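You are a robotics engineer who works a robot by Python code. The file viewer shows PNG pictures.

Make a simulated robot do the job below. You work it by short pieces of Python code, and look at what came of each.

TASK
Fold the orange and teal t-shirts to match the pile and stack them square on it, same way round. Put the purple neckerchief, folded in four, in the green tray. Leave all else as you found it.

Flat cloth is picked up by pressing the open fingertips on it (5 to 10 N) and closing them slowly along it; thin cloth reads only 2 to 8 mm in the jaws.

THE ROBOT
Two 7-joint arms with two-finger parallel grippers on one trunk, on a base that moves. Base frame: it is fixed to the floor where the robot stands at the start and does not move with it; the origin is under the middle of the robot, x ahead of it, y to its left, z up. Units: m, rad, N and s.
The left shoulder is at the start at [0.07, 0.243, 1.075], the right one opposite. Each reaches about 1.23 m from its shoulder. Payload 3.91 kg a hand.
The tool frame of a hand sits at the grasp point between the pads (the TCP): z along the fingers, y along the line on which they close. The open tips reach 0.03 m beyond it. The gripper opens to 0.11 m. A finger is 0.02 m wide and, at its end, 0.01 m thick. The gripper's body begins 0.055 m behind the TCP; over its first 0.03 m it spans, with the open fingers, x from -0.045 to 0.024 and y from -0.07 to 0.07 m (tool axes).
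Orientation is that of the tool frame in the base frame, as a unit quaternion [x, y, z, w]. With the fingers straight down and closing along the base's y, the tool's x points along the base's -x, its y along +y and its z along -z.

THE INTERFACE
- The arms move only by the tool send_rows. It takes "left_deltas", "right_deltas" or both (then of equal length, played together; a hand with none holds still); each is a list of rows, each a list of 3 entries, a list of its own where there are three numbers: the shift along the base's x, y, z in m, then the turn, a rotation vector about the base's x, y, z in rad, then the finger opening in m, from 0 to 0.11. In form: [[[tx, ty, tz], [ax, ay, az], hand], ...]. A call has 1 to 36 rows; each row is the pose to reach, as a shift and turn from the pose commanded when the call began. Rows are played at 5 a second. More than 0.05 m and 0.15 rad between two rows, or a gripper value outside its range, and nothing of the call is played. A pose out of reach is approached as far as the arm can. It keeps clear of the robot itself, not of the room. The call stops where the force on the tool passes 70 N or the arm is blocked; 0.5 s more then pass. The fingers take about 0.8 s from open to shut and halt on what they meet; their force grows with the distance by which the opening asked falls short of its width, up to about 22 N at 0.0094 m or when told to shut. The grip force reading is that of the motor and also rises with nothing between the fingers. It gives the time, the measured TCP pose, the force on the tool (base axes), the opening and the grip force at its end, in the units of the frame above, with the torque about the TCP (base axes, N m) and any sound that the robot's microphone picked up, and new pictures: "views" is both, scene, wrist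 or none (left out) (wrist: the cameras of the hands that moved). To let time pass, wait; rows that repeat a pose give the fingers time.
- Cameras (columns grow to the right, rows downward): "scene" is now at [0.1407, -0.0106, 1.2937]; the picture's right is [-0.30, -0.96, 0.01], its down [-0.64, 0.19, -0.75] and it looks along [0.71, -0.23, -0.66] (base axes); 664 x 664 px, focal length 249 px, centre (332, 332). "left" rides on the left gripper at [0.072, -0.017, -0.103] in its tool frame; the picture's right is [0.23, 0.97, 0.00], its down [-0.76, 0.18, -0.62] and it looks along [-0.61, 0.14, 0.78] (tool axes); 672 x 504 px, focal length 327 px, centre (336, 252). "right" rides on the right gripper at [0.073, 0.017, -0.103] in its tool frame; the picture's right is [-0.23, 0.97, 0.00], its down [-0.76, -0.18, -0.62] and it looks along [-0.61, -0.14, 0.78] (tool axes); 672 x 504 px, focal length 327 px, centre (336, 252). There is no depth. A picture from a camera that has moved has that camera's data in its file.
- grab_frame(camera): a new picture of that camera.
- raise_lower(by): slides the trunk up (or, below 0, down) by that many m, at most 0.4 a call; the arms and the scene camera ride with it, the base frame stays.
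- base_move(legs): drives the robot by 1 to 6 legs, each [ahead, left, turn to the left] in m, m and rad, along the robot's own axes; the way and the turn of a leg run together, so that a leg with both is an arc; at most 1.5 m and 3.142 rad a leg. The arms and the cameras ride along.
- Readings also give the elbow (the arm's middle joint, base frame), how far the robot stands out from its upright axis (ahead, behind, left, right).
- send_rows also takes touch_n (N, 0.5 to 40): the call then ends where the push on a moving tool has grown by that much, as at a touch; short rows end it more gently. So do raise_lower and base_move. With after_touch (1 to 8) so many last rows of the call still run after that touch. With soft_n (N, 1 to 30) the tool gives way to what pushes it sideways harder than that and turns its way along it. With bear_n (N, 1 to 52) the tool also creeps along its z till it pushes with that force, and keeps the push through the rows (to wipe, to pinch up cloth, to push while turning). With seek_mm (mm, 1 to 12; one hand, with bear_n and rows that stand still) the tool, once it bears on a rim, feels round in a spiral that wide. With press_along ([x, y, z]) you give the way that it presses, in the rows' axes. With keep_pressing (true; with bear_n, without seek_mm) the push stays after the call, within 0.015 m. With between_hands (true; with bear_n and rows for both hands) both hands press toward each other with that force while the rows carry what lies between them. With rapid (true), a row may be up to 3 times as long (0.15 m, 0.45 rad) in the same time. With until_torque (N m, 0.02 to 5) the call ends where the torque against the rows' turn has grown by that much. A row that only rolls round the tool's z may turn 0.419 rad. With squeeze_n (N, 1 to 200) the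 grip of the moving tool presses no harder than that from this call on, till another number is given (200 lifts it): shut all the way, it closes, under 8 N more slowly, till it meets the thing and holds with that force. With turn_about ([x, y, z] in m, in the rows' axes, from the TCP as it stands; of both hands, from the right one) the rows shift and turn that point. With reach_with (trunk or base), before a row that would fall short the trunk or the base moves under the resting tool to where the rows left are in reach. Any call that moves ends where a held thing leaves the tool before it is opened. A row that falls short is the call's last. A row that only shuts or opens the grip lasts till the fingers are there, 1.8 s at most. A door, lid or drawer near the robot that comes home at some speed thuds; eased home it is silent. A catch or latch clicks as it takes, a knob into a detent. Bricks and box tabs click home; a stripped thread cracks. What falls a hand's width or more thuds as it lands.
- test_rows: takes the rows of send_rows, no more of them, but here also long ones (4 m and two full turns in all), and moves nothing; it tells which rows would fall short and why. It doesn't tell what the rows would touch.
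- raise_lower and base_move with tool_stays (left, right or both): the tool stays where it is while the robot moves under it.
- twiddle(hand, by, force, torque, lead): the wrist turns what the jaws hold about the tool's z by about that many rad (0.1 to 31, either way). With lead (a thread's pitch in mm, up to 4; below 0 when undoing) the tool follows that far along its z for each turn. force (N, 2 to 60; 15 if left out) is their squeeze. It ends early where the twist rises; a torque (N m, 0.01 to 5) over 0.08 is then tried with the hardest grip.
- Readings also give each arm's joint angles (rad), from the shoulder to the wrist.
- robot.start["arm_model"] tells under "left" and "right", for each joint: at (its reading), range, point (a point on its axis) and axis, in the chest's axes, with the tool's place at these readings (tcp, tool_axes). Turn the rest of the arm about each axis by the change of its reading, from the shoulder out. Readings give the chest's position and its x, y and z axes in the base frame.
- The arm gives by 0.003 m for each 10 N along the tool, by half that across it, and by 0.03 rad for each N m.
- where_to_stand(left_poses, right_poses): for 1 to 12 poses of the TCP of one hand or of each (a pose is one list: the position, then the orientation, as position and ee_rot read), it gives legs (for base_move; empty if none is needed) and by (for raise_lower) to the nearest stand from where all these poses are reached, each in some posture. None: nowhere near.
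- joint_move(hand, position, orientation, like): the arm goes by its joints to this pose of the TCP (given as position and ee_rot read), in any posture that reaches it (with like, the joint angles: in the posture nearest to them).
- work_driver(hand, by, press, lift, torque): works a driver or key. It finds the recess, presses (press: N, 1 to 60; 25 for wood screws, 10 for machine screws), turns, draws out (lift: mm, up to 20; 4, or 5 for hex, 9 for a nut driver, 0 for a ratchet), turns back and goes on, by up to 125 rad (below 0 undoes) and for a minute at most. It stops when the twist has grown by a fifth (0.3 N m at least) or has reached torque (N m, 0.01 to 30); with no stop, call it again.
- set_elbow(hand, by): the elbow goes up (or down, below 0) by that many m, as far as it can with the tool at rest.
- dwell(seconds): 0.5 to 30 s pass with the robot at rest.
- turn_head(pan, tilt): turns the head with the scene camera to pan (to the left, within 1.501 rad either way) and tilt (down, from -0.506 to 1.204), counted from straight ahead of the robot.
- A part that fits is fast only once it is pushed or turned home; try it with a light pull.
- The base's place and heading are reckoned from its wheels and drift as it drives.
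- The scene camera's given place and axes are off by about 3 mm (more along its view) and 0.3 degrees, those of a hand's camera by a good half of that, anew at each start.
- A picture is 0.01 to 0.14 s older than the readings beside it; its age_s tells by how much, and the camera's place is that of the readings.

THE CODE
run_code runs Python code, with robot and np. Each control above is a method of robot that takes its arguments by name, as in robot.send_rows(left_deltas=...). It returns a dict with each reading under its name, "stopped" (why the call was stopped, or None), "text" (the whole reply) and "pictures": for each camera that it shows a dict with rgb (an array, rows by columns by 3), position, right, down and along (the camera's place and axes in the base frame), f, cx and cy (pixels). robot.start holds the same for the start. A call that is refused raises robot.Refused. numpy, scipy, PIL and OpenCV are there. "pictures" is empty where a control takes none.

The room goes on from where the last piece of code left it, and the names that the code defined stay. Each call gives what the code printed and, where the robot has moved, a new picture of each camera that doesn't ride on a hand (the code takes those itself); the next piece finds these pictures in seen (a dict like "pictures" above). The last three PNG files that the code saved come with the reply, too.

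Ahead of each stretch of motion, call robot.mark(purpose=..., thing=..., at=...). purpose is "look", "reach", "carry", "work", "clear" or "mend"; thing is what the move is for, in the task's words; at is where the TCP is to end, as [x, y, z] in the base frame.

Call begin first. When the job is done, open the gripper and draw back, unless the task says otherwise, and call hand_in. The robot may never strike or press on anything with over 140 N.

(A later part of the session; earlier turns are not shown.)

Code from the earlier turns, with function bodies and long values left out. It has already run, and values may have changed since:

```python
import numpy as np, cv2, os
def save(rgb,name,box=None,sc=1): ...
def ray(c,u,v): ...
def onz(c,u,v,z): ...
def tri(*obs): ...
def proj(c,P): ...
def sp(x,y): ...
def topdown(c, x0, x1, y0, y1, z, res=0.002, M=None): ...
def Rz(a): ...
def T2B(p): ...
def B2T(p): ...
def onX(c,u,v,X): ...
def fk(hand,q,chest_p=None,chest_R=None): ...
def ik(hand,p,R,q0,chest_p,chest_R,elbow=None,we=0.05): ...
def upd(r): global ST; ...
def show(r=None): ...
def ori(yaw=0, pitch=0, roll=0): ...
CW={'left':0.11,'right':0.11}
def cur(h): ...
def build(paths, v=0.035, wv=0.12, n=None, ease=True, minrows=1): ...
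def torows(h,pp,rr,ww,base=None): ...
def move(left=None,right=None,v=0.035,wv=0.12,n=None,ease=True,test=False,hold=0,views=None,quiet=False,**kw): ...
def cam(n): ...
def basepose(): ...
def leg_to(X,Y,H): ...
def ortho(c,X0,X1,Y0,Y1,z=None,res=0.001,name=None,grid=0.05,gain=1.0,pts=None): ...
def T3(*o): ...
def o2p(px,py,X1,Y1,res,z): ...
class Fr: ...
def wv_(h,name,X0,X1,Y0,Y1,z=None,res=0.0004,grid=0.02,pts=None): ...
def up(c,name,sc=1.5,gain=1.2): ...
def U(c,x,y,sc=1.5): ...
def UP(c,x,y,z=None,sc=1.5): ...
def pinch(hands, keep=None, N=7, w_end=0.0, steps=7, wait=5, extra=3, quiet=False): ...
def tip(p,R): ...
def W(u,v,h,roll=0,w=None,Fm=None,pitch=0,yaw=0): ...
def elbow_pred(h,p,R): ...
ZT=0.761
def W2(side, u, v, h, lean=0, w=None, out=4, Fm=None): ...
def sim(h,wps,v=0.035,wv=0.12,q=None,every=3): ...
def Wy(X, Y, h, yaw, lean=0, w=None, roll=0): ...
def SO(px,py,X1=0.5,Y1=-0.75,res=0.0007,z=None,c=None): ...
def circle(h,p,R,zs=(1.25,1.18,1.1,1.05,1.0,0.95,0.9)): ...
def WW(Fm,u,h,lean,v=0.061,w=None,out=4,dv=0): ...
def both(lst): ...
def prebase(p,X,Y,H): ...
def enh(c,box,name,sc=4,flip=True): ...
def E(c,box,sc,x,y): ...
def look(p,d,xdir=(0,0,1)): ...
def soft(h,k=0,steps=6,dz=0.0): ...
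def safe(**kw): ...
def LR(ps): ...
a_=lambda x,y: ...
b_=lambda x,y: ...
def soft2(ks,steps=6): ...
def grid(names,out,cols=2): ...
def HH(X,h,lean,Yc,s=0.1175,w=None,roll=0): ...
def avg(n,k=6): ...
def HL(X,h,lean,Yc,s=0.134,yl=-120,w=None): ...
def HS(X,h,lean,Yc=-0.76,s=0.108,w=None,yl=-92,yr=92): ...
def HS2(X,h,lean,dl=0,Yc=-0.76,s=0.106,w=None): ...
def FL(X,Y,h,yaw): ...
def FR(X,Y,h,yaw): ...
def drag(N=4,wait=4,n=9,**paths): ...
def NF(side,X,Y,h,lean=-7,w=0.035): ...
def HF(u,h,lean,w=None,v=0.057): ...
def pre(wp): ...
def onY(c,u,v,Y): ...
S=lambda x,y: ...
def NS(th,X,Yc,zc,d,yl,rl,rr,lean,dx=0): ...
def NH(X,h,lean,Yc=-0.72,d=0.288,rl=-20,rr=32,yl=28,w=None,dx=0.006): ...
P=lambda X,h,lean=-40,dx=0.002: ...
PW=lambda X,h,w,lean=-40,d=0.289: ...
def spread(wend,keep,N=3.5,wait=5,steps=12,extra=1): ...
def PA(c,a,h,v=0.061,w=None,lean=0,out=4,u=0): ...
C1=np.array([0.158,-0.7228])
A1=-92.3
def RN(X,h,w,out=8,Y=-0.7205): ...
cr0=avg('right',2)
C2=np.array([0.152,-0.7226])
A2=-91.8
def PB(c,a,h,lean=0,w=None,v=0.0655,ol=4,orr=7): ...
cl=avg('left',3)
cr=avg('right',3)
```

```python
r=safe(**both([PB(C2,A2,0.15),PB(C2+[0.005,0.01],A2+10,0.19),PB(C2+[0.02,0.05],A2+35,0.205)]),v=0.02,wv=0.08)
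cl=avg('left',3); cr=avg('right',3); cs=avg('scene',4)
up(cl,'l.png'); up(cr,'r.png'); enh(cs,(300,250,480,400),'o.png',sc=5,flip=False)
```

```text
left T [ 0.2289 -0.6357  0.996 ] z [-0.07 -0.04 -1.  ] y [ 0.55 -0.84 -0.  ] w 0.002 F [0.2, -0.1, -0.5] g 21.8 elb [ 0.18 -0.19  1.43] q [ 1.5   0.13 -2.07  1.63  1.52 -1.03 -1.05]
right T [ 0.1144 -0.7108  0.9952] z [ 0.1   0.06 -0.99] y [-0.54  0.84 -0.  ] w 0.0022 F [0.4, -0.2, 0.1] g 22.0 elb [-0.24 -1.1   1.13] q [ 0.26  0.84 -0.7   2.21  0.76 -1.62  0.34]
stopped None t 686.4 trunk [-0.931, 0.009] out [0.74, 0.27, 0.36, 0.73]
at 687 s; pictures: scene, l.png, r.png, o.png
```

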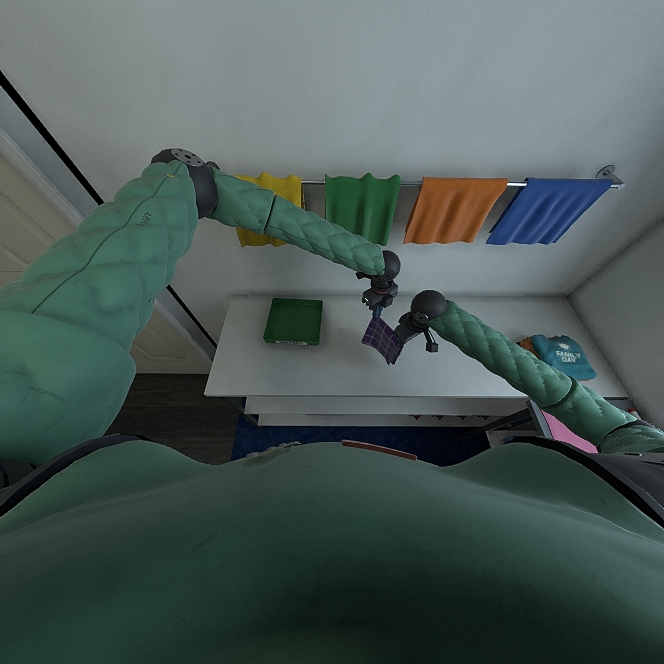

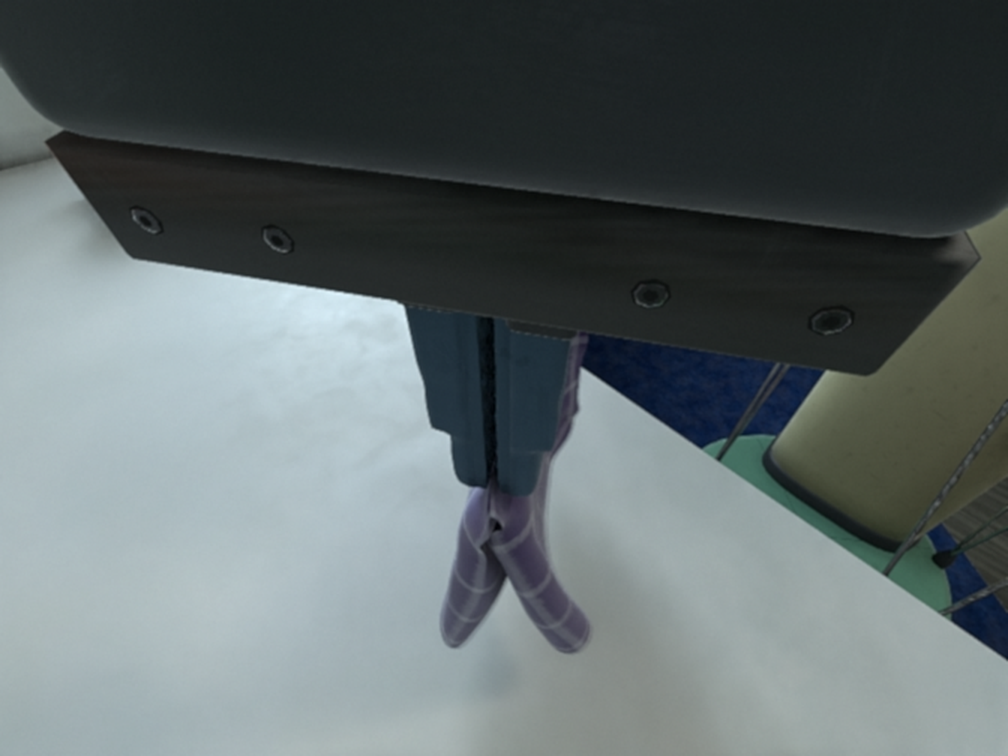

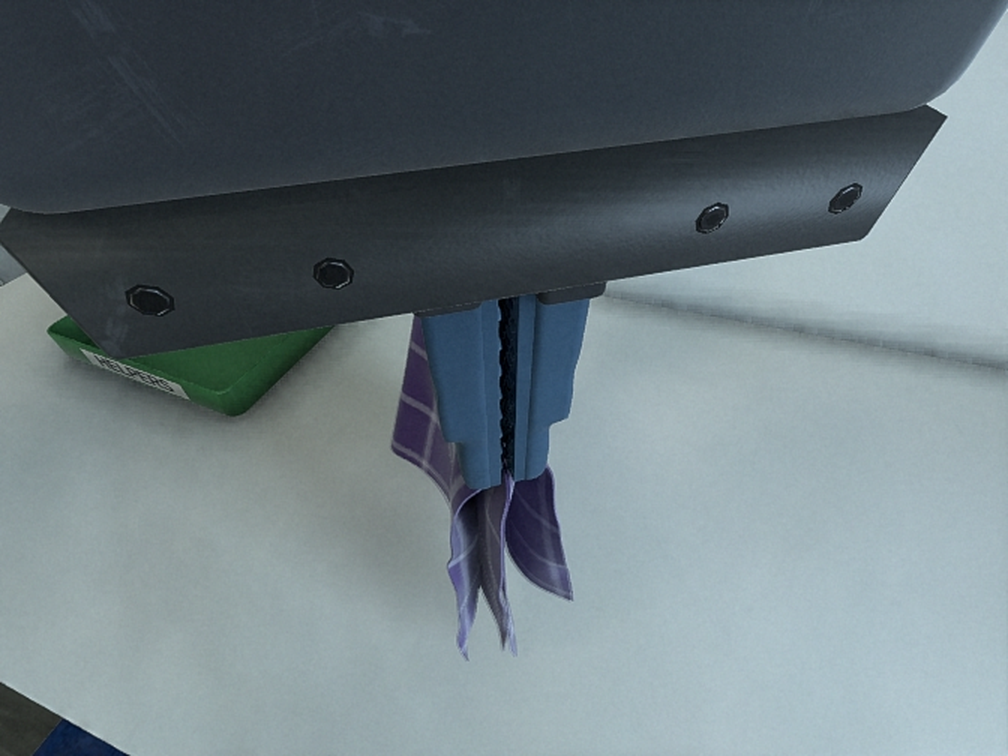

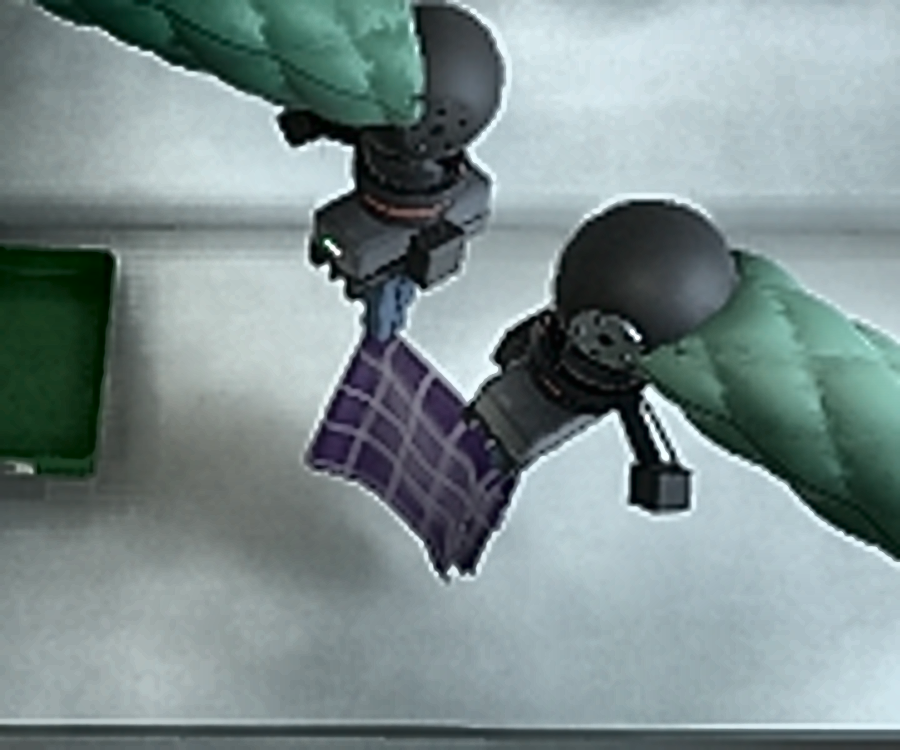

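```python
robot.mark(purpose='carry',thing='purple neckerchief',at=list(T2B(np.array([0.25,-0.25,0.80]))))
path=[PB((0.23,-0.63),-30,0.21,-15),PB((0.31,-0.57),-3.3,0.21,-35)]
ql=sim('left',both(path)['left'],every=5); qr=sim('right',both(path)['right'],every=5)
r=safe(**both(path),v=0.025,wv=0.09)
cl=avg('left',3); cr=avg('right',3); cs=avg('scene',4)
up(cl,'l.png'); up(cr,'r.png'); enh(cs,(250,250,430,400),'o.png',sc=5,flip=False)
```

```text
0 [ 0.23 -0.63  1.  ] q [ 1.5   0.17 -2.07  1.65  1.49 -0.99 -0.99] e 0.0 elb [ 0.19 -0.18  1.44]
5 [ 0.26 -0.56  1.  ] q [ 1.46  0.36 -2.05  1.81  1.02 -0.91 -0.33] e 0.0 elb [ 0.16 -0.08  1.42]
10 [ 0.3 -0.5  1. ] q [ 1.35  0.46 -1.98  1.86  0.52 -1.1   0.18] e 0.0 elb [ 0.14 -0.03  1.37]
0 [ 0.12 -0.71  1.  ] q [ 0.3   0.82 -0.74  2.19  0.73 -1.65  0.29] e 0.0 elb [-0.22 -1.1   1.12]
5 [ 0.2  -0.68  1.  ] q [ 0.48  0.78 -0.91  2.1   0.55 -1.55 -0.14] e 0.0 elb [-0.15 -1.08  1.13]
10 [ 0.29 -0.64  1.  ] q [ 0.58  0.74 -1.03  1.98  0.37 -1.25 -0.48] e 0.0 elb [-0.11 -1.06  1.14]
left T [ 0.2961 -0.5017  0.9957] z [ 0.57 -0.1  -0.81] y [ 0.81 -0.04  0.58] w 0.002 F [0.2, -0.2, -0.6] g 21.9 elb [ 0.14 -0.04  1.38] q [ 1.39  0.43 -2.03  1.87  0.52 -1.12  0.24]
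right T [ 0.2881 -0.6379  0.9948] z [ 0.58  0.09 -0.81] y [-0.81  0.04 -0.58] w 0.0022 F [0.4, -0.3, 0.1] g 22.0 elb [-0.12 -1.06  1.14] q [ 0.55  0.76 -1.01  2.    0.36 -1.23 -0.48]
stopped None t 691.0 trunk [-0.931, 0.009] out [0.75, 0.27, 0.52, 0.69]
at 693 s; pictures: scene, l.png, r.png, o.png
```

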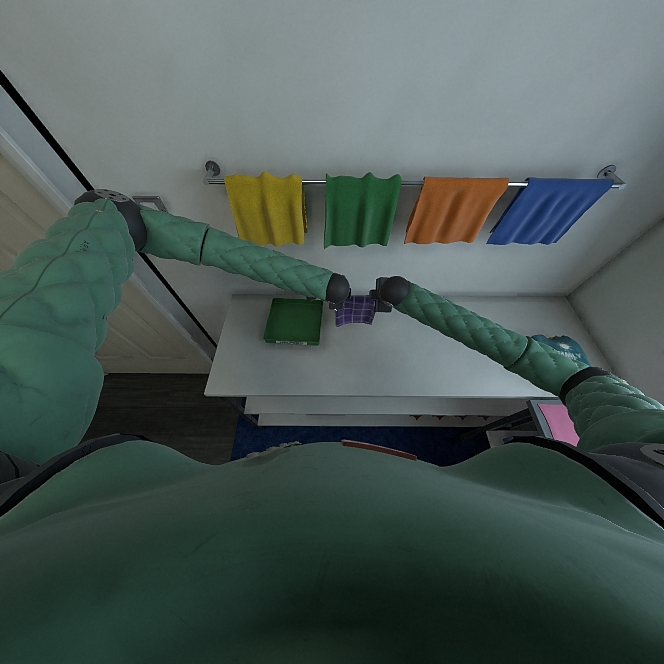

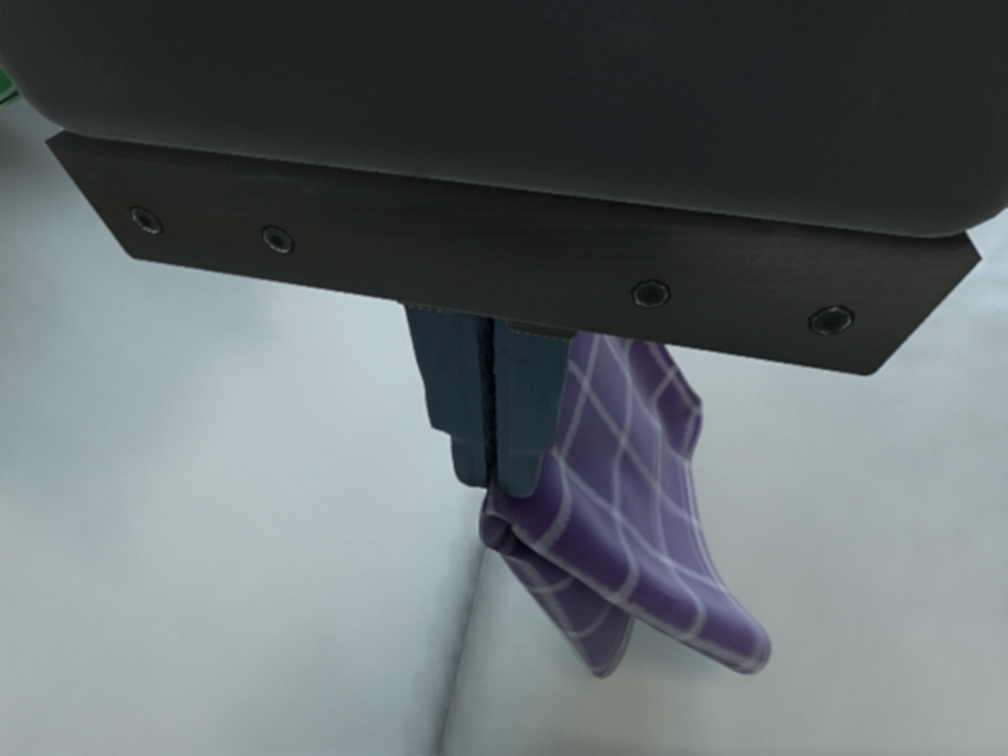

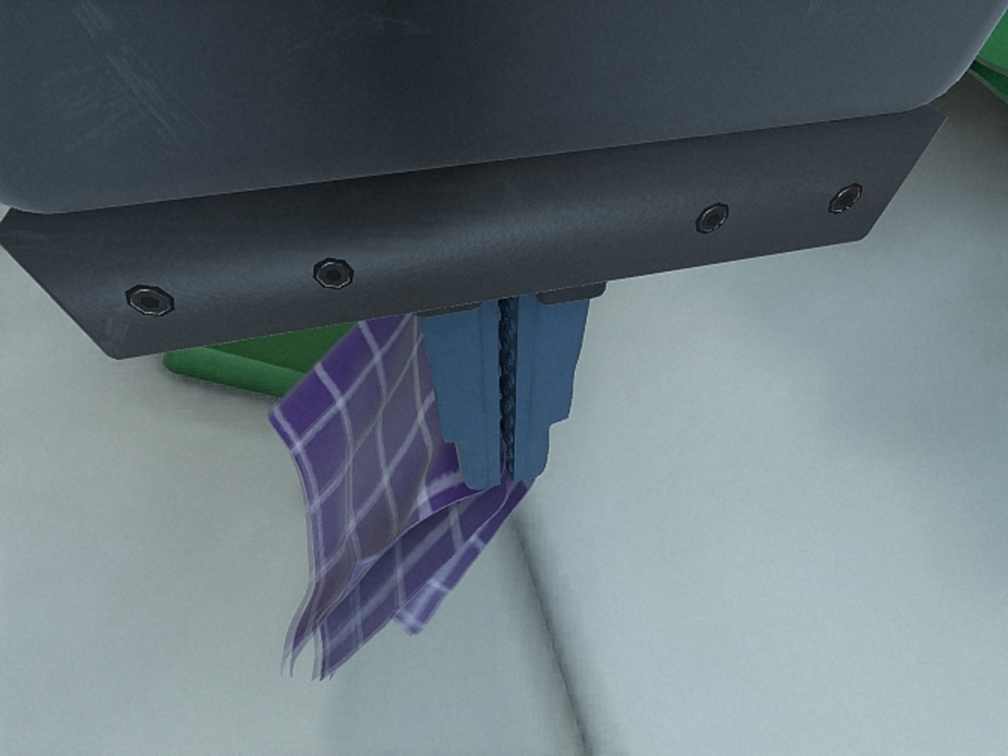

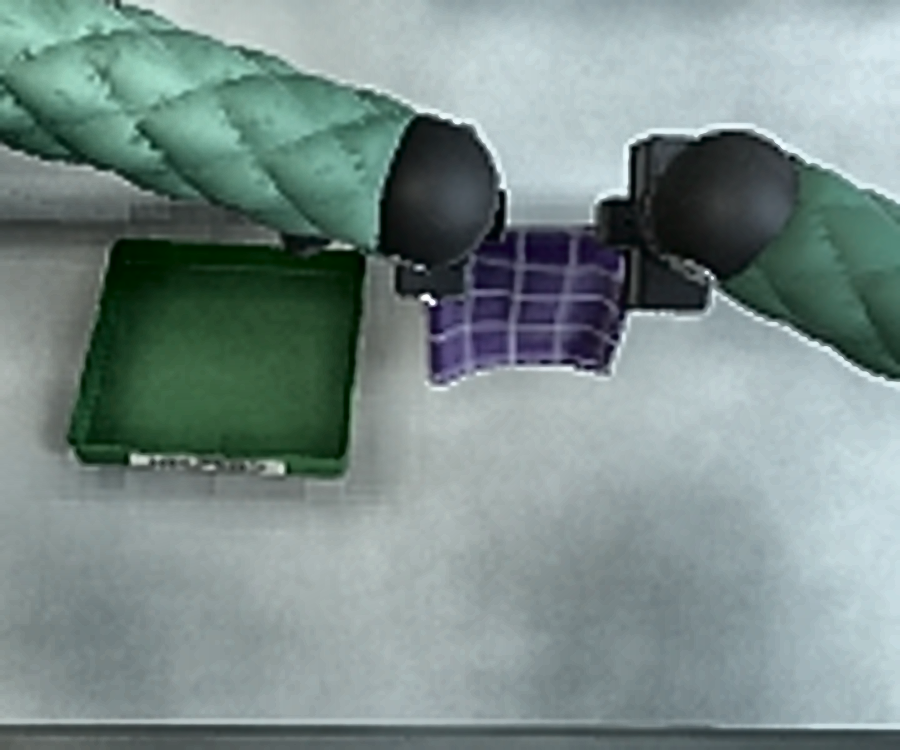

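```python
import time; time.sleep(1.0)
cl=avg('left',2); cr=avg('right',2); cs=avg('scene',8)
up(cl,'l.png'); up(cr,'r.png')
print(T3(U(cl,755,660),U(cr,272,415)), T3(U(cl,700,408),U(cr,288,672)))
for c,px in((cl,(755,660)),(cl,(605,670)),(cr,(288,672)),(cr,(322,678)),(cr,(412,632))):
    print(px,[UP(c,*px,ZT+h).round(3) for h in(0.055,0.07)])
_=ortho(cs,0.17,0.52,-0.50,-0.13,z=0.803,res=0.0004,name='o.png',gain=2.0,grid=0.02)
```

```text
(array([ 0.2795, -0.4965,  0.8217]), 0.0038) (array([ 0.29  , -0.6419,  0.8224]), 0.002)
(755, 660) [array([ 0.285, -0.499,  0.816]), array([ 0.281, -0.494,  0.831])]
(605, 670) [array([ 0.355, -0.494,  0.816]), array([ 0.348, -0.489,  0.831])]
(288, 672) [array([ 0.29 , -0.64 ,  0.816]), array([ 0.285, -0.645,  0.831])]
(322, 678) [array([ 0.305, -0.644,  0.816]), array([ 0.299, -0.648,  0.831])]
(412, 632) [array([ 0.352, -0.627,  0.816]), array([ 0.344, -0.633,  0.831])]
at 693 s; pictures: l.png, r.png, o.png
```

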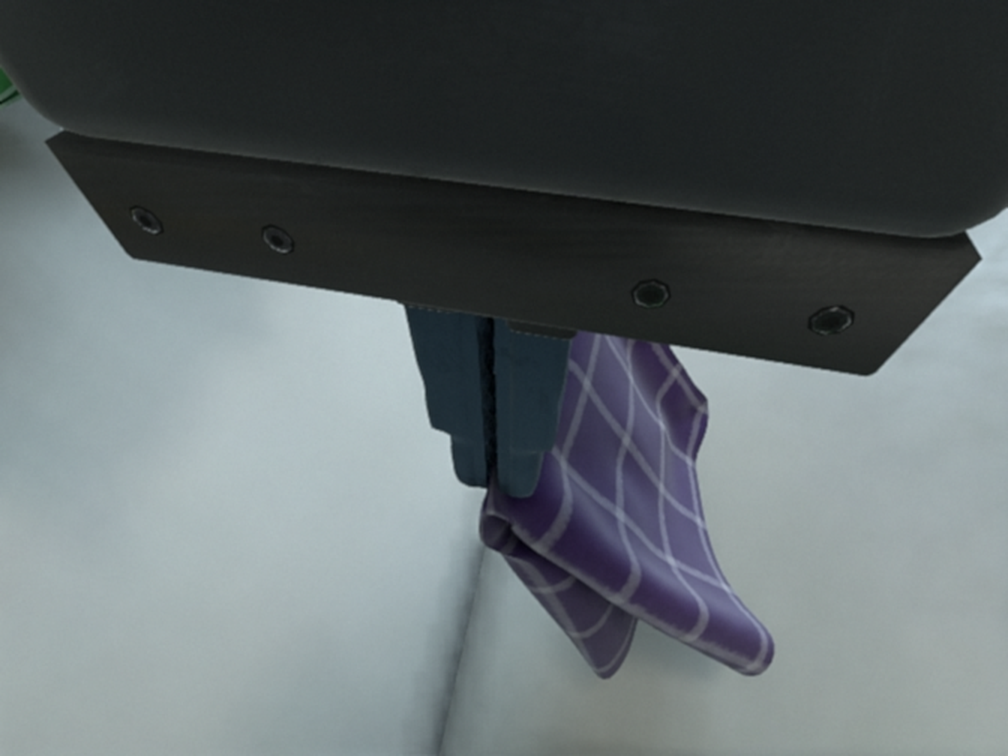

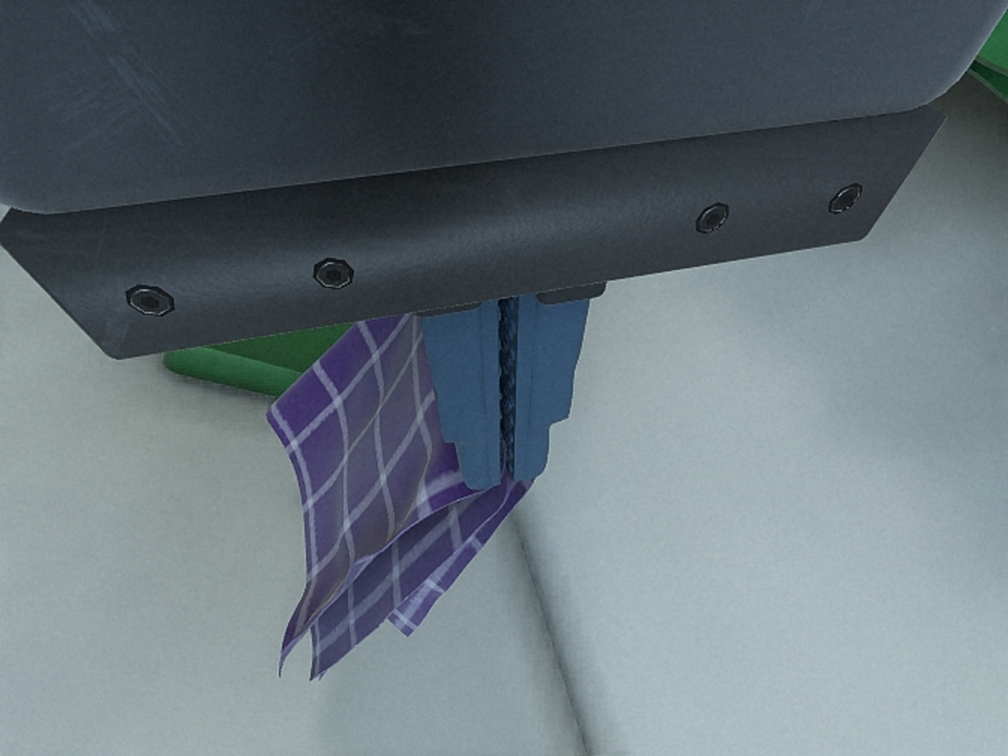

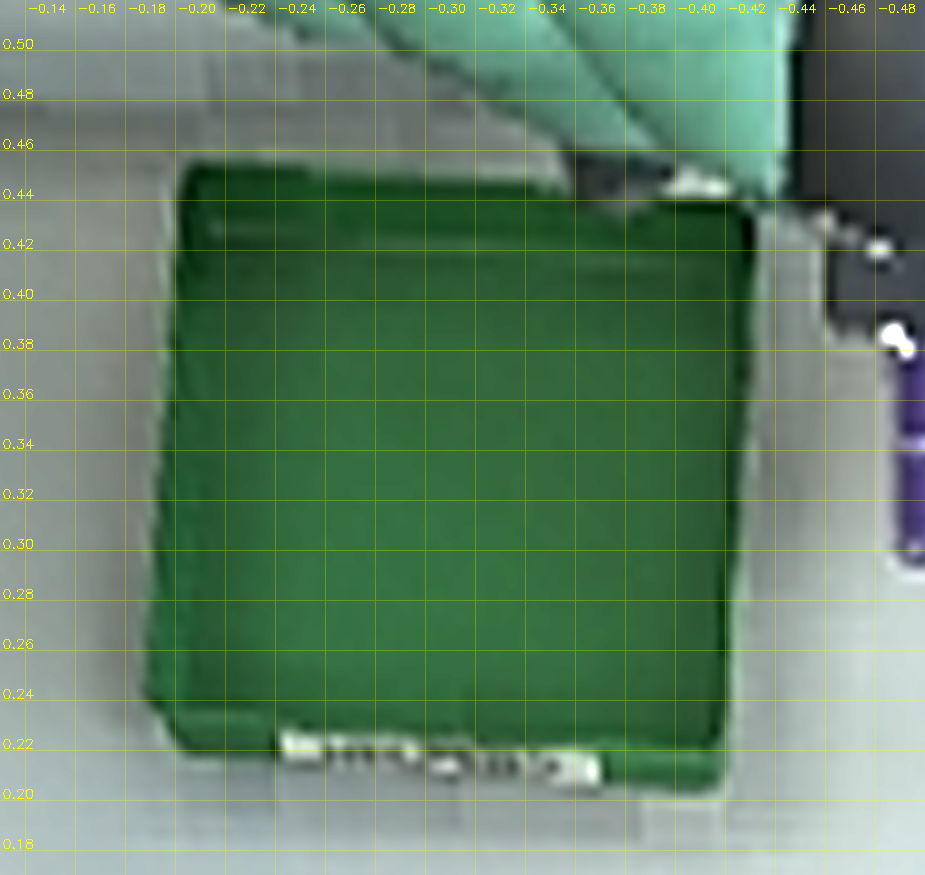

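```python
robot.mark(purpose='work',thing='purple neckerchief',at=list(T2B(np.array([0.10,-0.50,0.85]))))
Q=lambda X,h,lean=-35,Y=None,w=None,v=0.0655: PB((X,(-0.57-(X-0.31)*0.058) if Y is None else Y),-3.3,h,lean,w,v)
path=[Q(0.31,0.17),Q(0.285,0.149),Q(0.19,0.138)]
r=safe(**both(path),v=0.02)
cl=avg('left',2); cr=avg('right',2)
up(cl,'l.png'); up(cr,'r.png')
```

```text
left T [ 0.1773 -0.4945  0.9233] z [ 0.57 -0.1  -0.82] y [ 0.82 -0.05  0.57] w 0.002 F [0.5, -0.2, -0.2] g 21.5 elb [ 0.12 -0.03  1.31] q [ 1.25  0.43 -2.09  1.98  0.33 -1.23  0.38]
right T [ 0.1687 -0.6312  0.924 ] z [ 0.57  0.09 -0.82] y [-0.82  0.05 -0.57] w 0.0022 F [0.5, 0.2, -0.3] g 22.5 elb [-0.2  -1.08  1.12] q [ 0.36  0.8  -1.05  2.11  0.16 -1.2  -0.36]
stopped None t 695.0 trunk [-0.931, 0.009] out [0.64, 0.27, 0.53, 0.7]
at 696 s; pictures: scene, l.png, r.png
```

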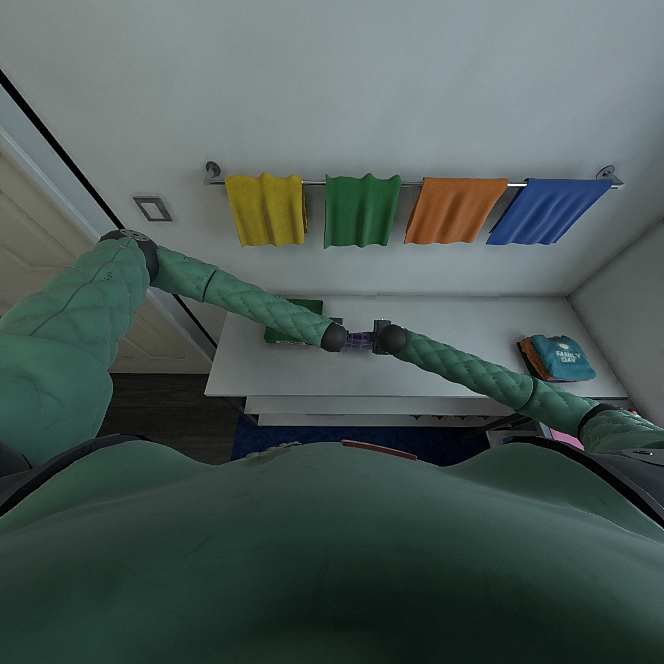

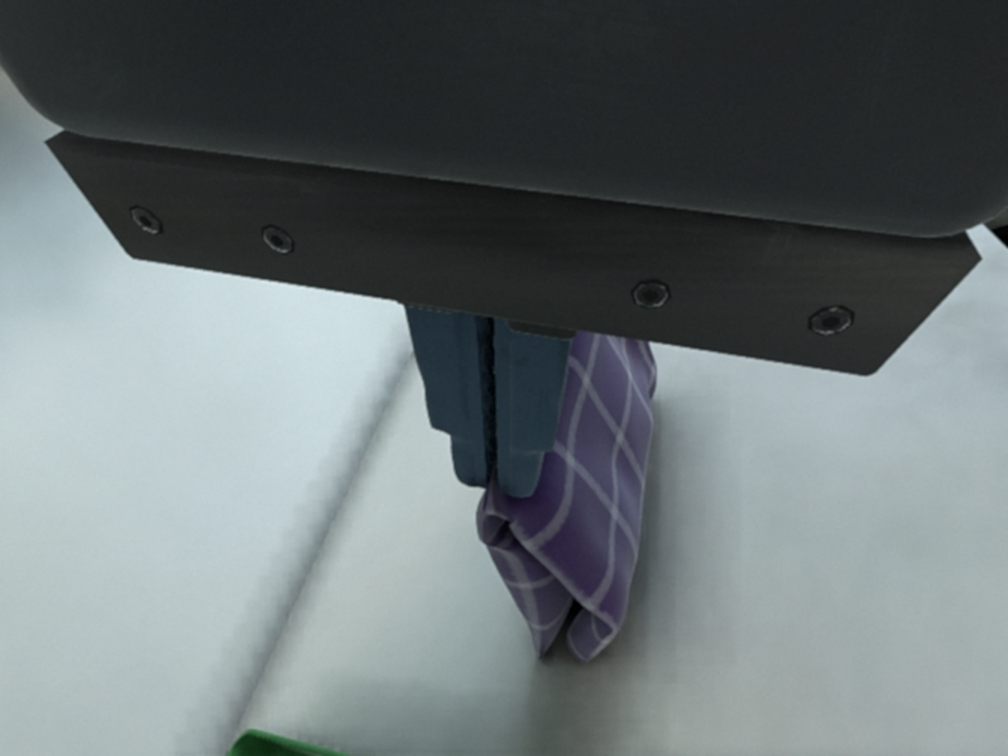

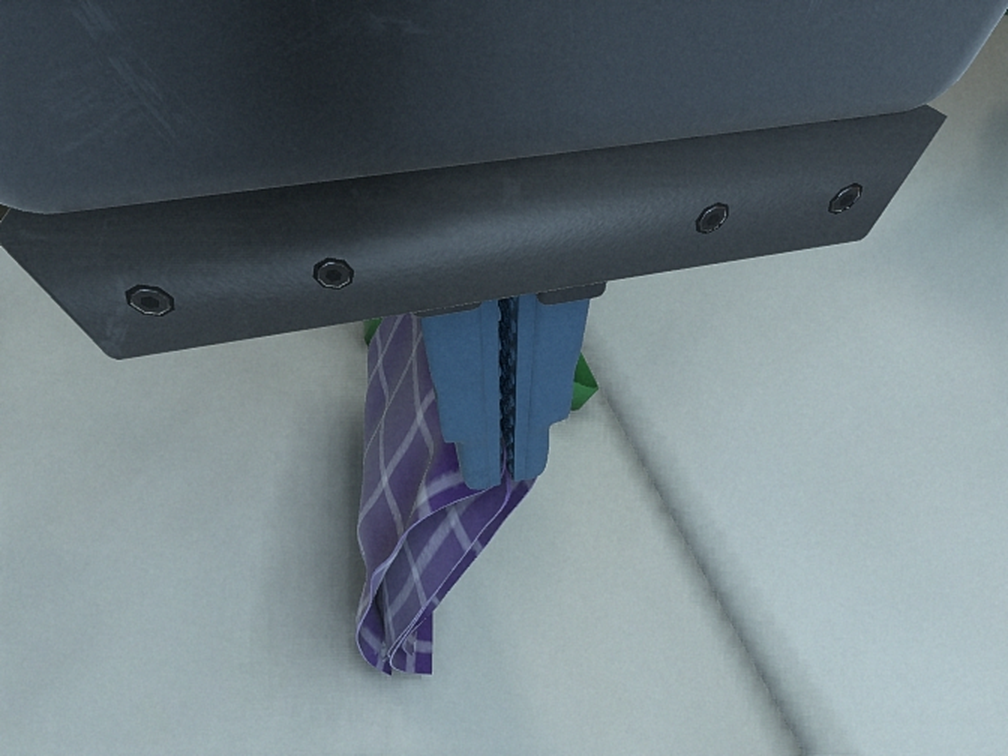

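```python
robot.mark(purpose='carry',thing='purple neckerchief',at=list(T2B(np.array([0.33,-0.25,0.99]))))
FT=Fr((0.335,-0.316),-3.3)
def QT(u,h,lean=-35,w=None,dv=-0.003,v=0.0655): return PB(FT(u,dv,0)[:2],-3.3,h,lean,w,v)
path=[Q(0.145,0.095),Q(0.135,0.15),Q(0.17,0.21,Y=-0.53),Q(0.26,0.22,Y=-0.42),QT(0.005,0.205)]
ql=sim('left',both(path)['left'],every=5); qr=sim('right',both(path)['right'],every=5)
r=safe(**both(path),v=0.024)
time.sleep(1.0)
cl=avg('left',2); cr=avg('right',2)
up(cl,'l.png'); up(cr,'r.png')
```

```text
0 [ 0.16 -0.49  0.9 ] q [ 1.21  0.43 -2.11  1.97  0.28 -1.22  0.41] e 0.0 elb [ 0.11 -0.04  1.3 ]
5 [ 0.14 -0.48  0.98] q [ 1.29  0.5  -2.09  2.14  0.34 -1.3   0.39] e 0.0 elb [ 0.12 -0.01  1.34]
10 [ 0.25 -0.35  1.01] q [ 1.43  0.72 -2.12  2.06  0.42 -1.02  0.21] e 0.0 elb [0.07 0.09 1.42]
15 [ 0.33 -0.25  0.99] q [ 1.48  0.82 -2.16  1.9   0.49 -0.78  0.07] e 0.0 elb [0.04 0.13 1.44]
0 [ 0.15 -0.63  0.9 ] q [ 0.33  0.78 -1.07  2.08  0.12 -1.19 -0.35] e 0.0 elb [-0.21 -1.08  1.1 ]
5 [ 0.13 -0.61  0.98] q [ 0.36  0.79 -1.05  2.24  0.16 -1.35 -0.35] e 0.0 elb [-0.2  -1.08  1.11]
10 [ 0.24 -0.49  1.01] q [ 0.55  0.49 -1.07  2.    0.2  -1.46 -0.41] e 0.0 elb [-0.08 -0.95  1.07]
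15 [ 0.32 -0.39  0.99] q [ 0.64  0.28 -1.1   1.73  0.19 -1.42 -0.44] e 0.0 elb [-0.02 -0.84  1.07]
left T [ 0.3264 -0.2497  0.9905] z [ 0.56 -0.1  -0.82] y [ 0.82 -0.05  0.57] w 0.002 F [0.2, -0.3, -0.3] g 21.7 elb [0.04 0.15 1.43] q [ 1.47  0.82 -2.14  1.92  0.48 -0.82  0.06]
right T [ 0.3193 -0.3868  0.9905] z [ 0.57  0.09 -0.81] y [-0.82  0.05 -0.57] w 0.0022 F [-0.1, 0.3, -0.1] g 21.8 elb [-0.03 -0.84  1.07] q [ 0.64  0.3  -1.1   1.76  0.2  -1.41 -0.43]
stopped None t 701.2 trunk [-0.931, 0.009] out [0.78, 0.27, 0.72, 0.46]
at 702 s; pictures: scene, l.png, r.png
```

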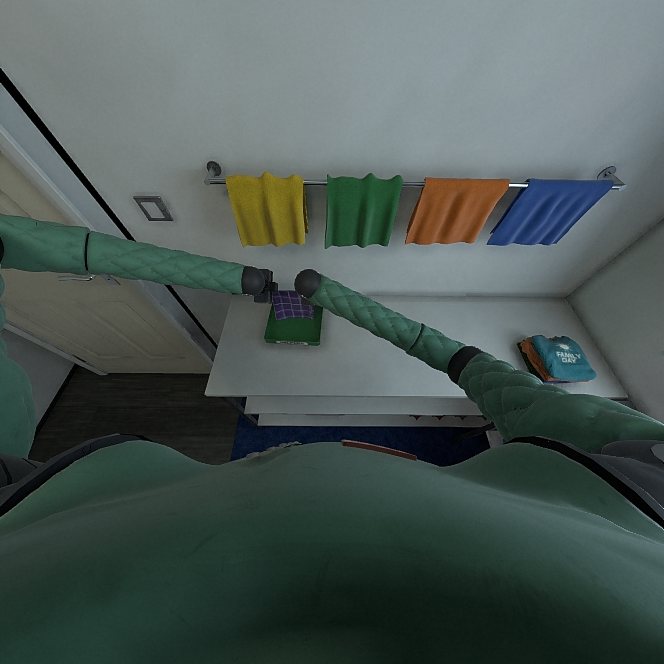

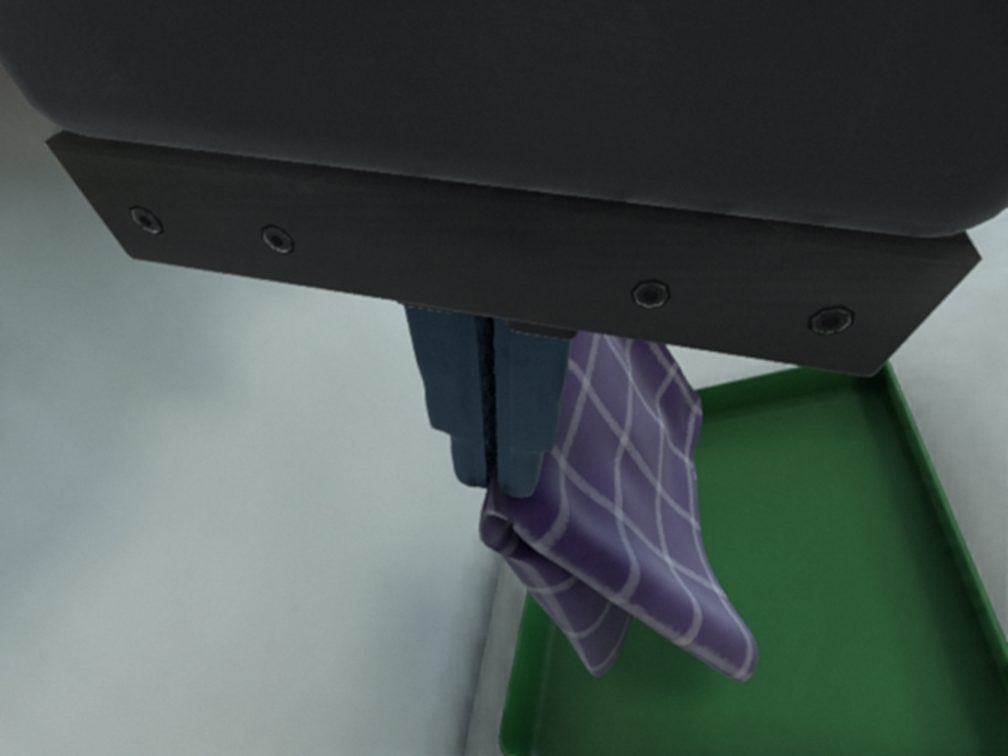

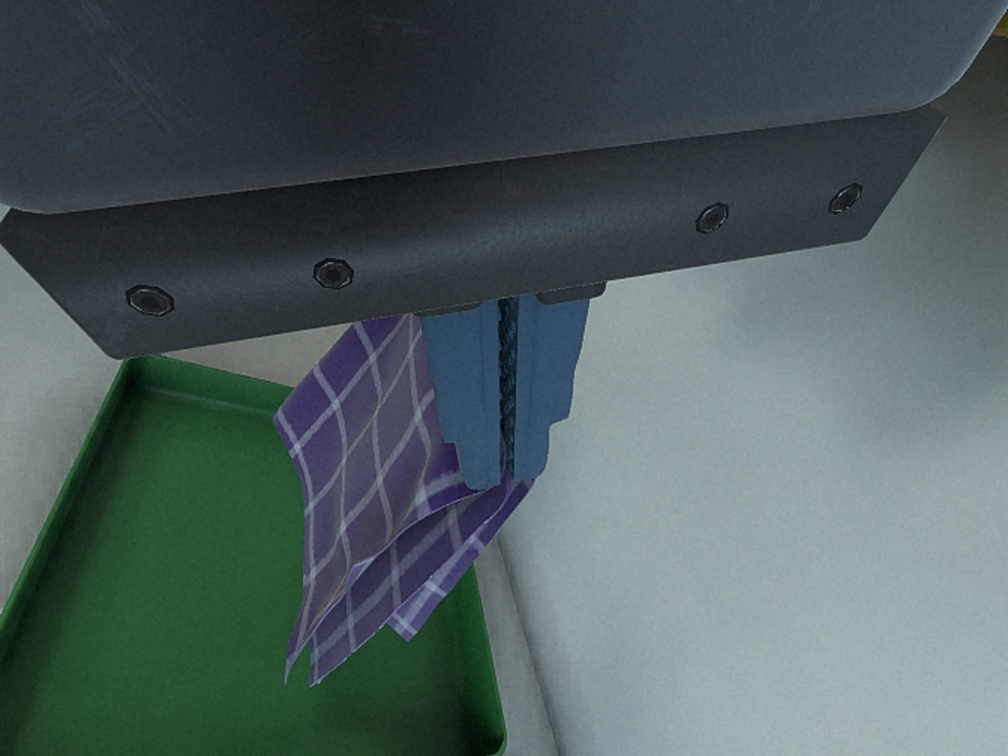

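```python
for c,px in((cl,(888,364)),(cl,(1007,650)),(cl,(527,592)),(cl,(500,742)),(cl,(700,390)),(cr,(127,360)),(cr,(2,612)),(cr,(473,570)),(cr,(506,740)),(cr,(293,387))):
    p=UP(c,*px,0.803); print(px,np.round(FT.inv(p),4))
for c,px in((cl,(745,675)),(cl,(600,670)),(cr,(287,682)),(cr,(314,685)),(cr,(408,640))):
    print(px,np.round(FT.inv(UP(c,*px,ZT+0.055)),3))
path=[QT(0.04,0.172,-39),QT(0.07,0.164,-42),QT(0.103,0.162,-42)]
ql=sim('left',both(path)['left'],every=5); qr=sim('right',both(path)['right'],every=5)
r=safe(**both(path),v=0.018)
cl=avg('left',2); cr=avg('right',2)
up(cl,'l.png'); up(cr,'r.png')
```

```text
(888, 364) [-0.1101 -0.0931]
(1007, 650) [-0.1099  0.0563]
(527, 592) [0.105  0.0342]
(500, 742) [0.1037 0.1123]
(700, 390) [-0.0067 -0.105 ]
(127, 360) [-0.1128  0.104 ]
(2, 612) [-0.1144 -0.0435]
(473, 570) [ 0.1036 -0.0135]
(506, 740) [ 0.1035 -0.1065]
(293, 387) [-0.0188  0.1151]
(745, 675) [-0.023  0.075]
(600, 670) [0.044 0.078]
(287, 682) [-0.012 -0.078]
(314, 685) [-0.001 -0.079]
(408, 640) [ 0.046 -0.061]
0 [ 0.34 -0.25  0.97] q [ 1.42  0.8  -2.13  1.85  0.42 -0.77  0.09] e 0.0 elb [0.04 0.13 1.42]
3 [ 0.42 -0.26  0.95] q [ 1.37  0.71 -2.09  1.65  0.35 -0.68  0.12] e 0.0 elb [0.07 0.09 1.39]
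0 [ 0.33 -0.39  0.97] q [ 0.64  0.29 -1.11  1.69  0.16 -1.35 -0.43] e 0.0 elb [-0.02 -0.84  1.07]
3 [ 0.41 -0.39  0.95] q [ 0.69  0.25 -1.11  1.49  0.11 -1.18 -0.45] e 0.0 elb [-0.   -0.82  1.08]
left T [ 0.4218 -0.2569  0.945 ] z [ 0.66 -0.11 -0.74] y [ 0.74 -0.04  0.67] w 0.002 F [0.2, 0.1, -0.4] g 21.8 elb [0.07 0.1  1.39] q [ 1.38  0.72 -2.09  1.67  0.33 -0.71  0.13]
right T [ 0.414  -0.3933  0.9445] z [ 0.67  0.08 -0.74] y [-0.74  0.04 -0.67] w 0.0022 F [-0.3, 0.0, -0.4] g 21.9 elb [-0.01 -0.82  1.08] q [ 0.68  0.26 -1.1   1.52  0.1  -1.18 -0.44]
stopped None t 704.3 trunk [-0.931, 0.009] out [0.87, 0.27, 0.67, 0.44]
at 705 s; pictures: scene, l.png, r.png
```

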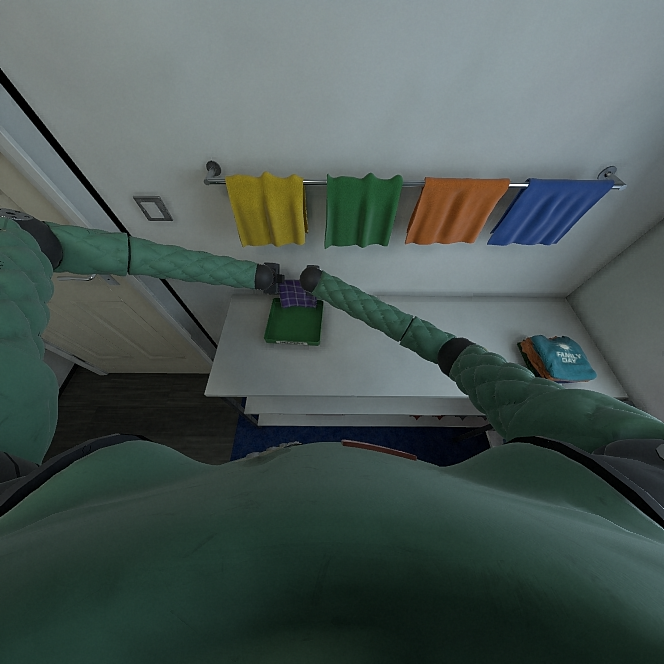

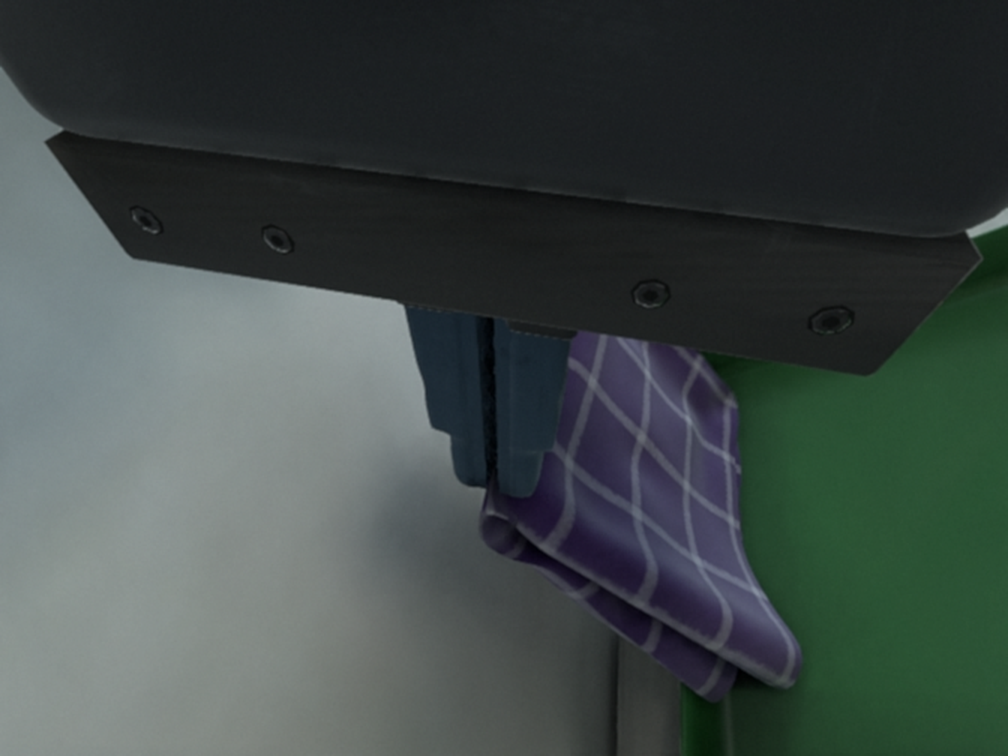

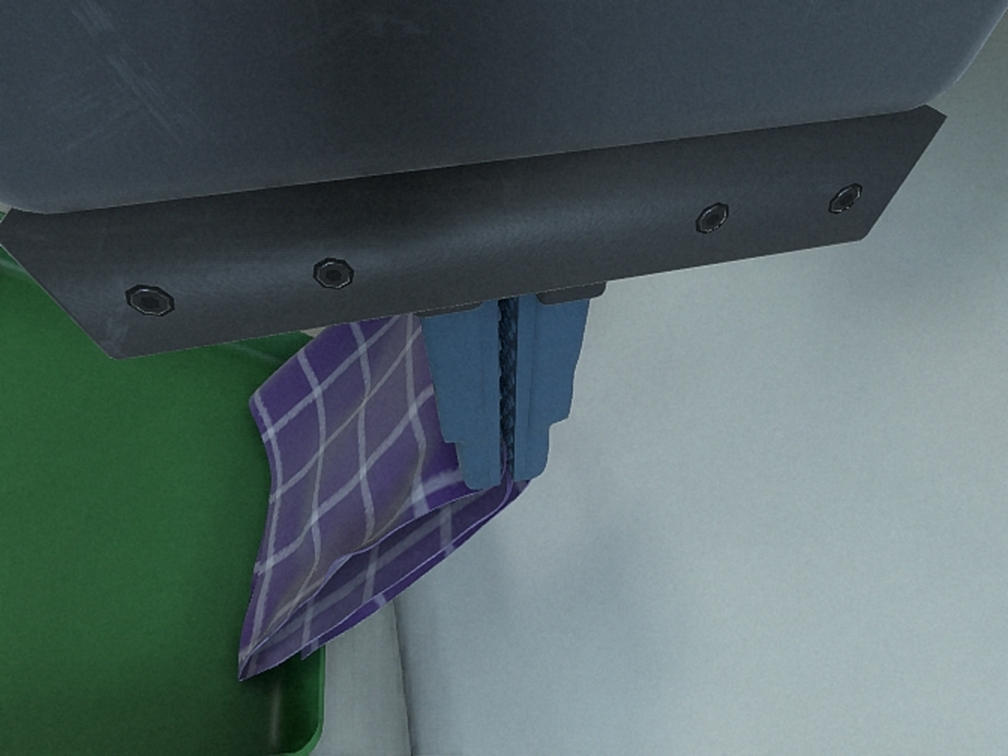

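```python
path=[QT(0.097,0.149,-42),QT(0.06,0.141,-41),QT(0.015,0.134,-40)]
r=safe(**both(path),v=0.016)
cl=avg('left',2); cr=avg('right',2)
up(cl,'l.png'); up(cr,'r.png')
```

```text
left T [ 0.3338 -0.2512  0.9182] z [ 0.64 -0.11 -0.76] y [ 0.76 -0.05  0.65] w 0.002 F [0.3, -0.5, -0.5] g 22.0 elb [0.04 0.13 1.37] q [ 1.32  0.78 -2.1   1.82  0.23 -0.8   0.18]
right T [ 0.3262 -0.3882  0.9175] z [ 0.64  0.08 -0.76] y [-0.77  0.04 -0.64] w 0.0022 F [0.3, 0.3, 0.0] g 22.1 elb [-0.05 -0.84  1.06] q [ 0.59  0.3  -1.14  1.66  0.05 -1.25 -0.38]
stopped None t 706.6 trunk [-0.931, 0.009] out [0.78, 0.27, 0.7, 0.46]
at 707 s; pictures: scene, l.png, r.png
```

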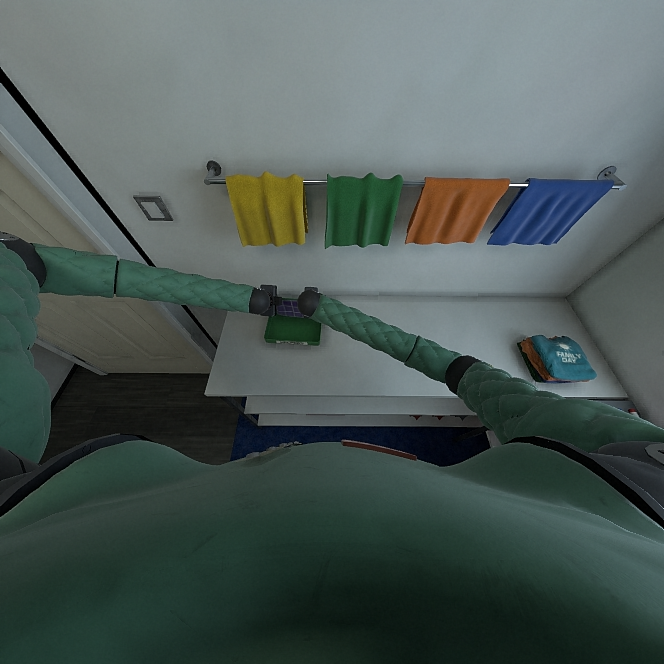

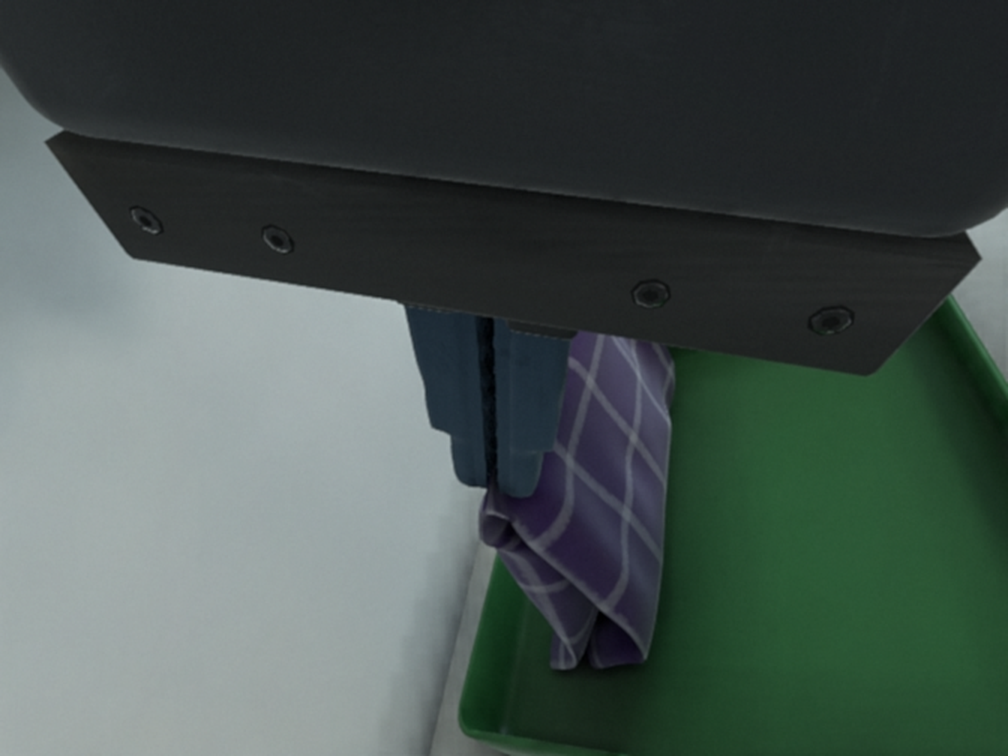

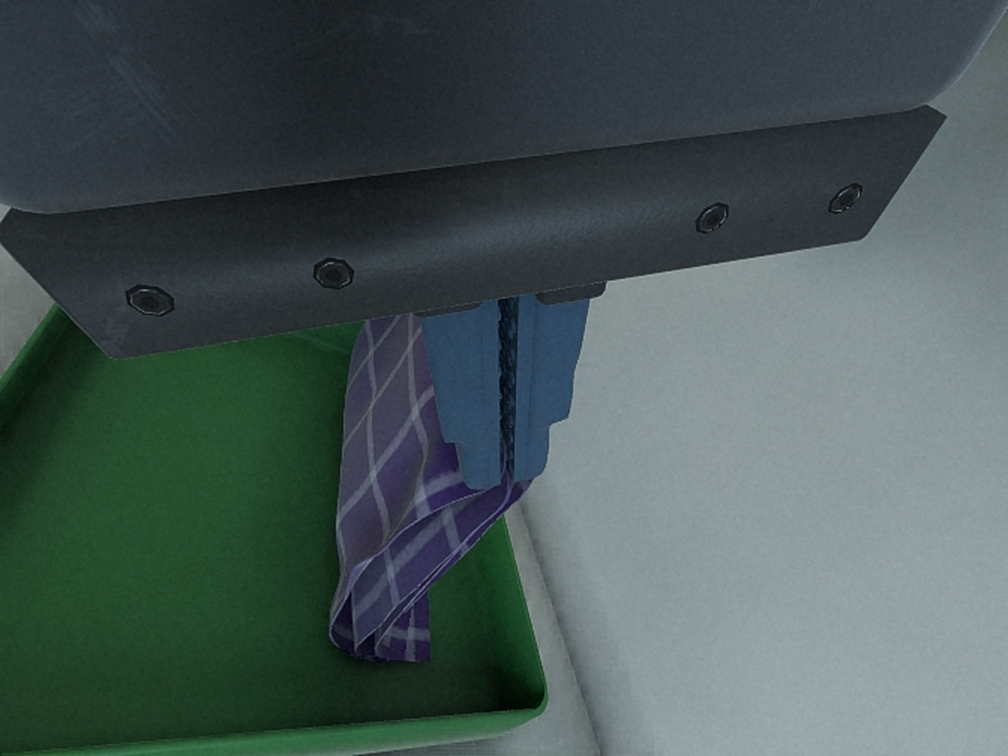

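```python
cl=avg('left',6); cr=avg('right',6)
enh(cl,(300,310,480,470),'l.png',sc=5); enh(cr,(190,300,380,460),'r.png',sc=5)
for c,px in((cl,(552,668)),(cl,(592,667)),(cl,(645,660)),(cr,(430,660)),(cr,(378,658)),(cr,(332,640))):
    print(px,np.round(FT.inv(UP(c,*px,ZT+0.006)),3))
```

```text
(552, 668) [0.084 0.082]
(592, 667) [0.061 0.081]
(645, 660) [0.035 0.077]
(430, 660) [ 0.068 -0.08 ]
(378, 658) [ 0.041 -0.079]
(332, 640) [ 0.019 -0.072]
at 707 s; pictures: l.png, r.png
```

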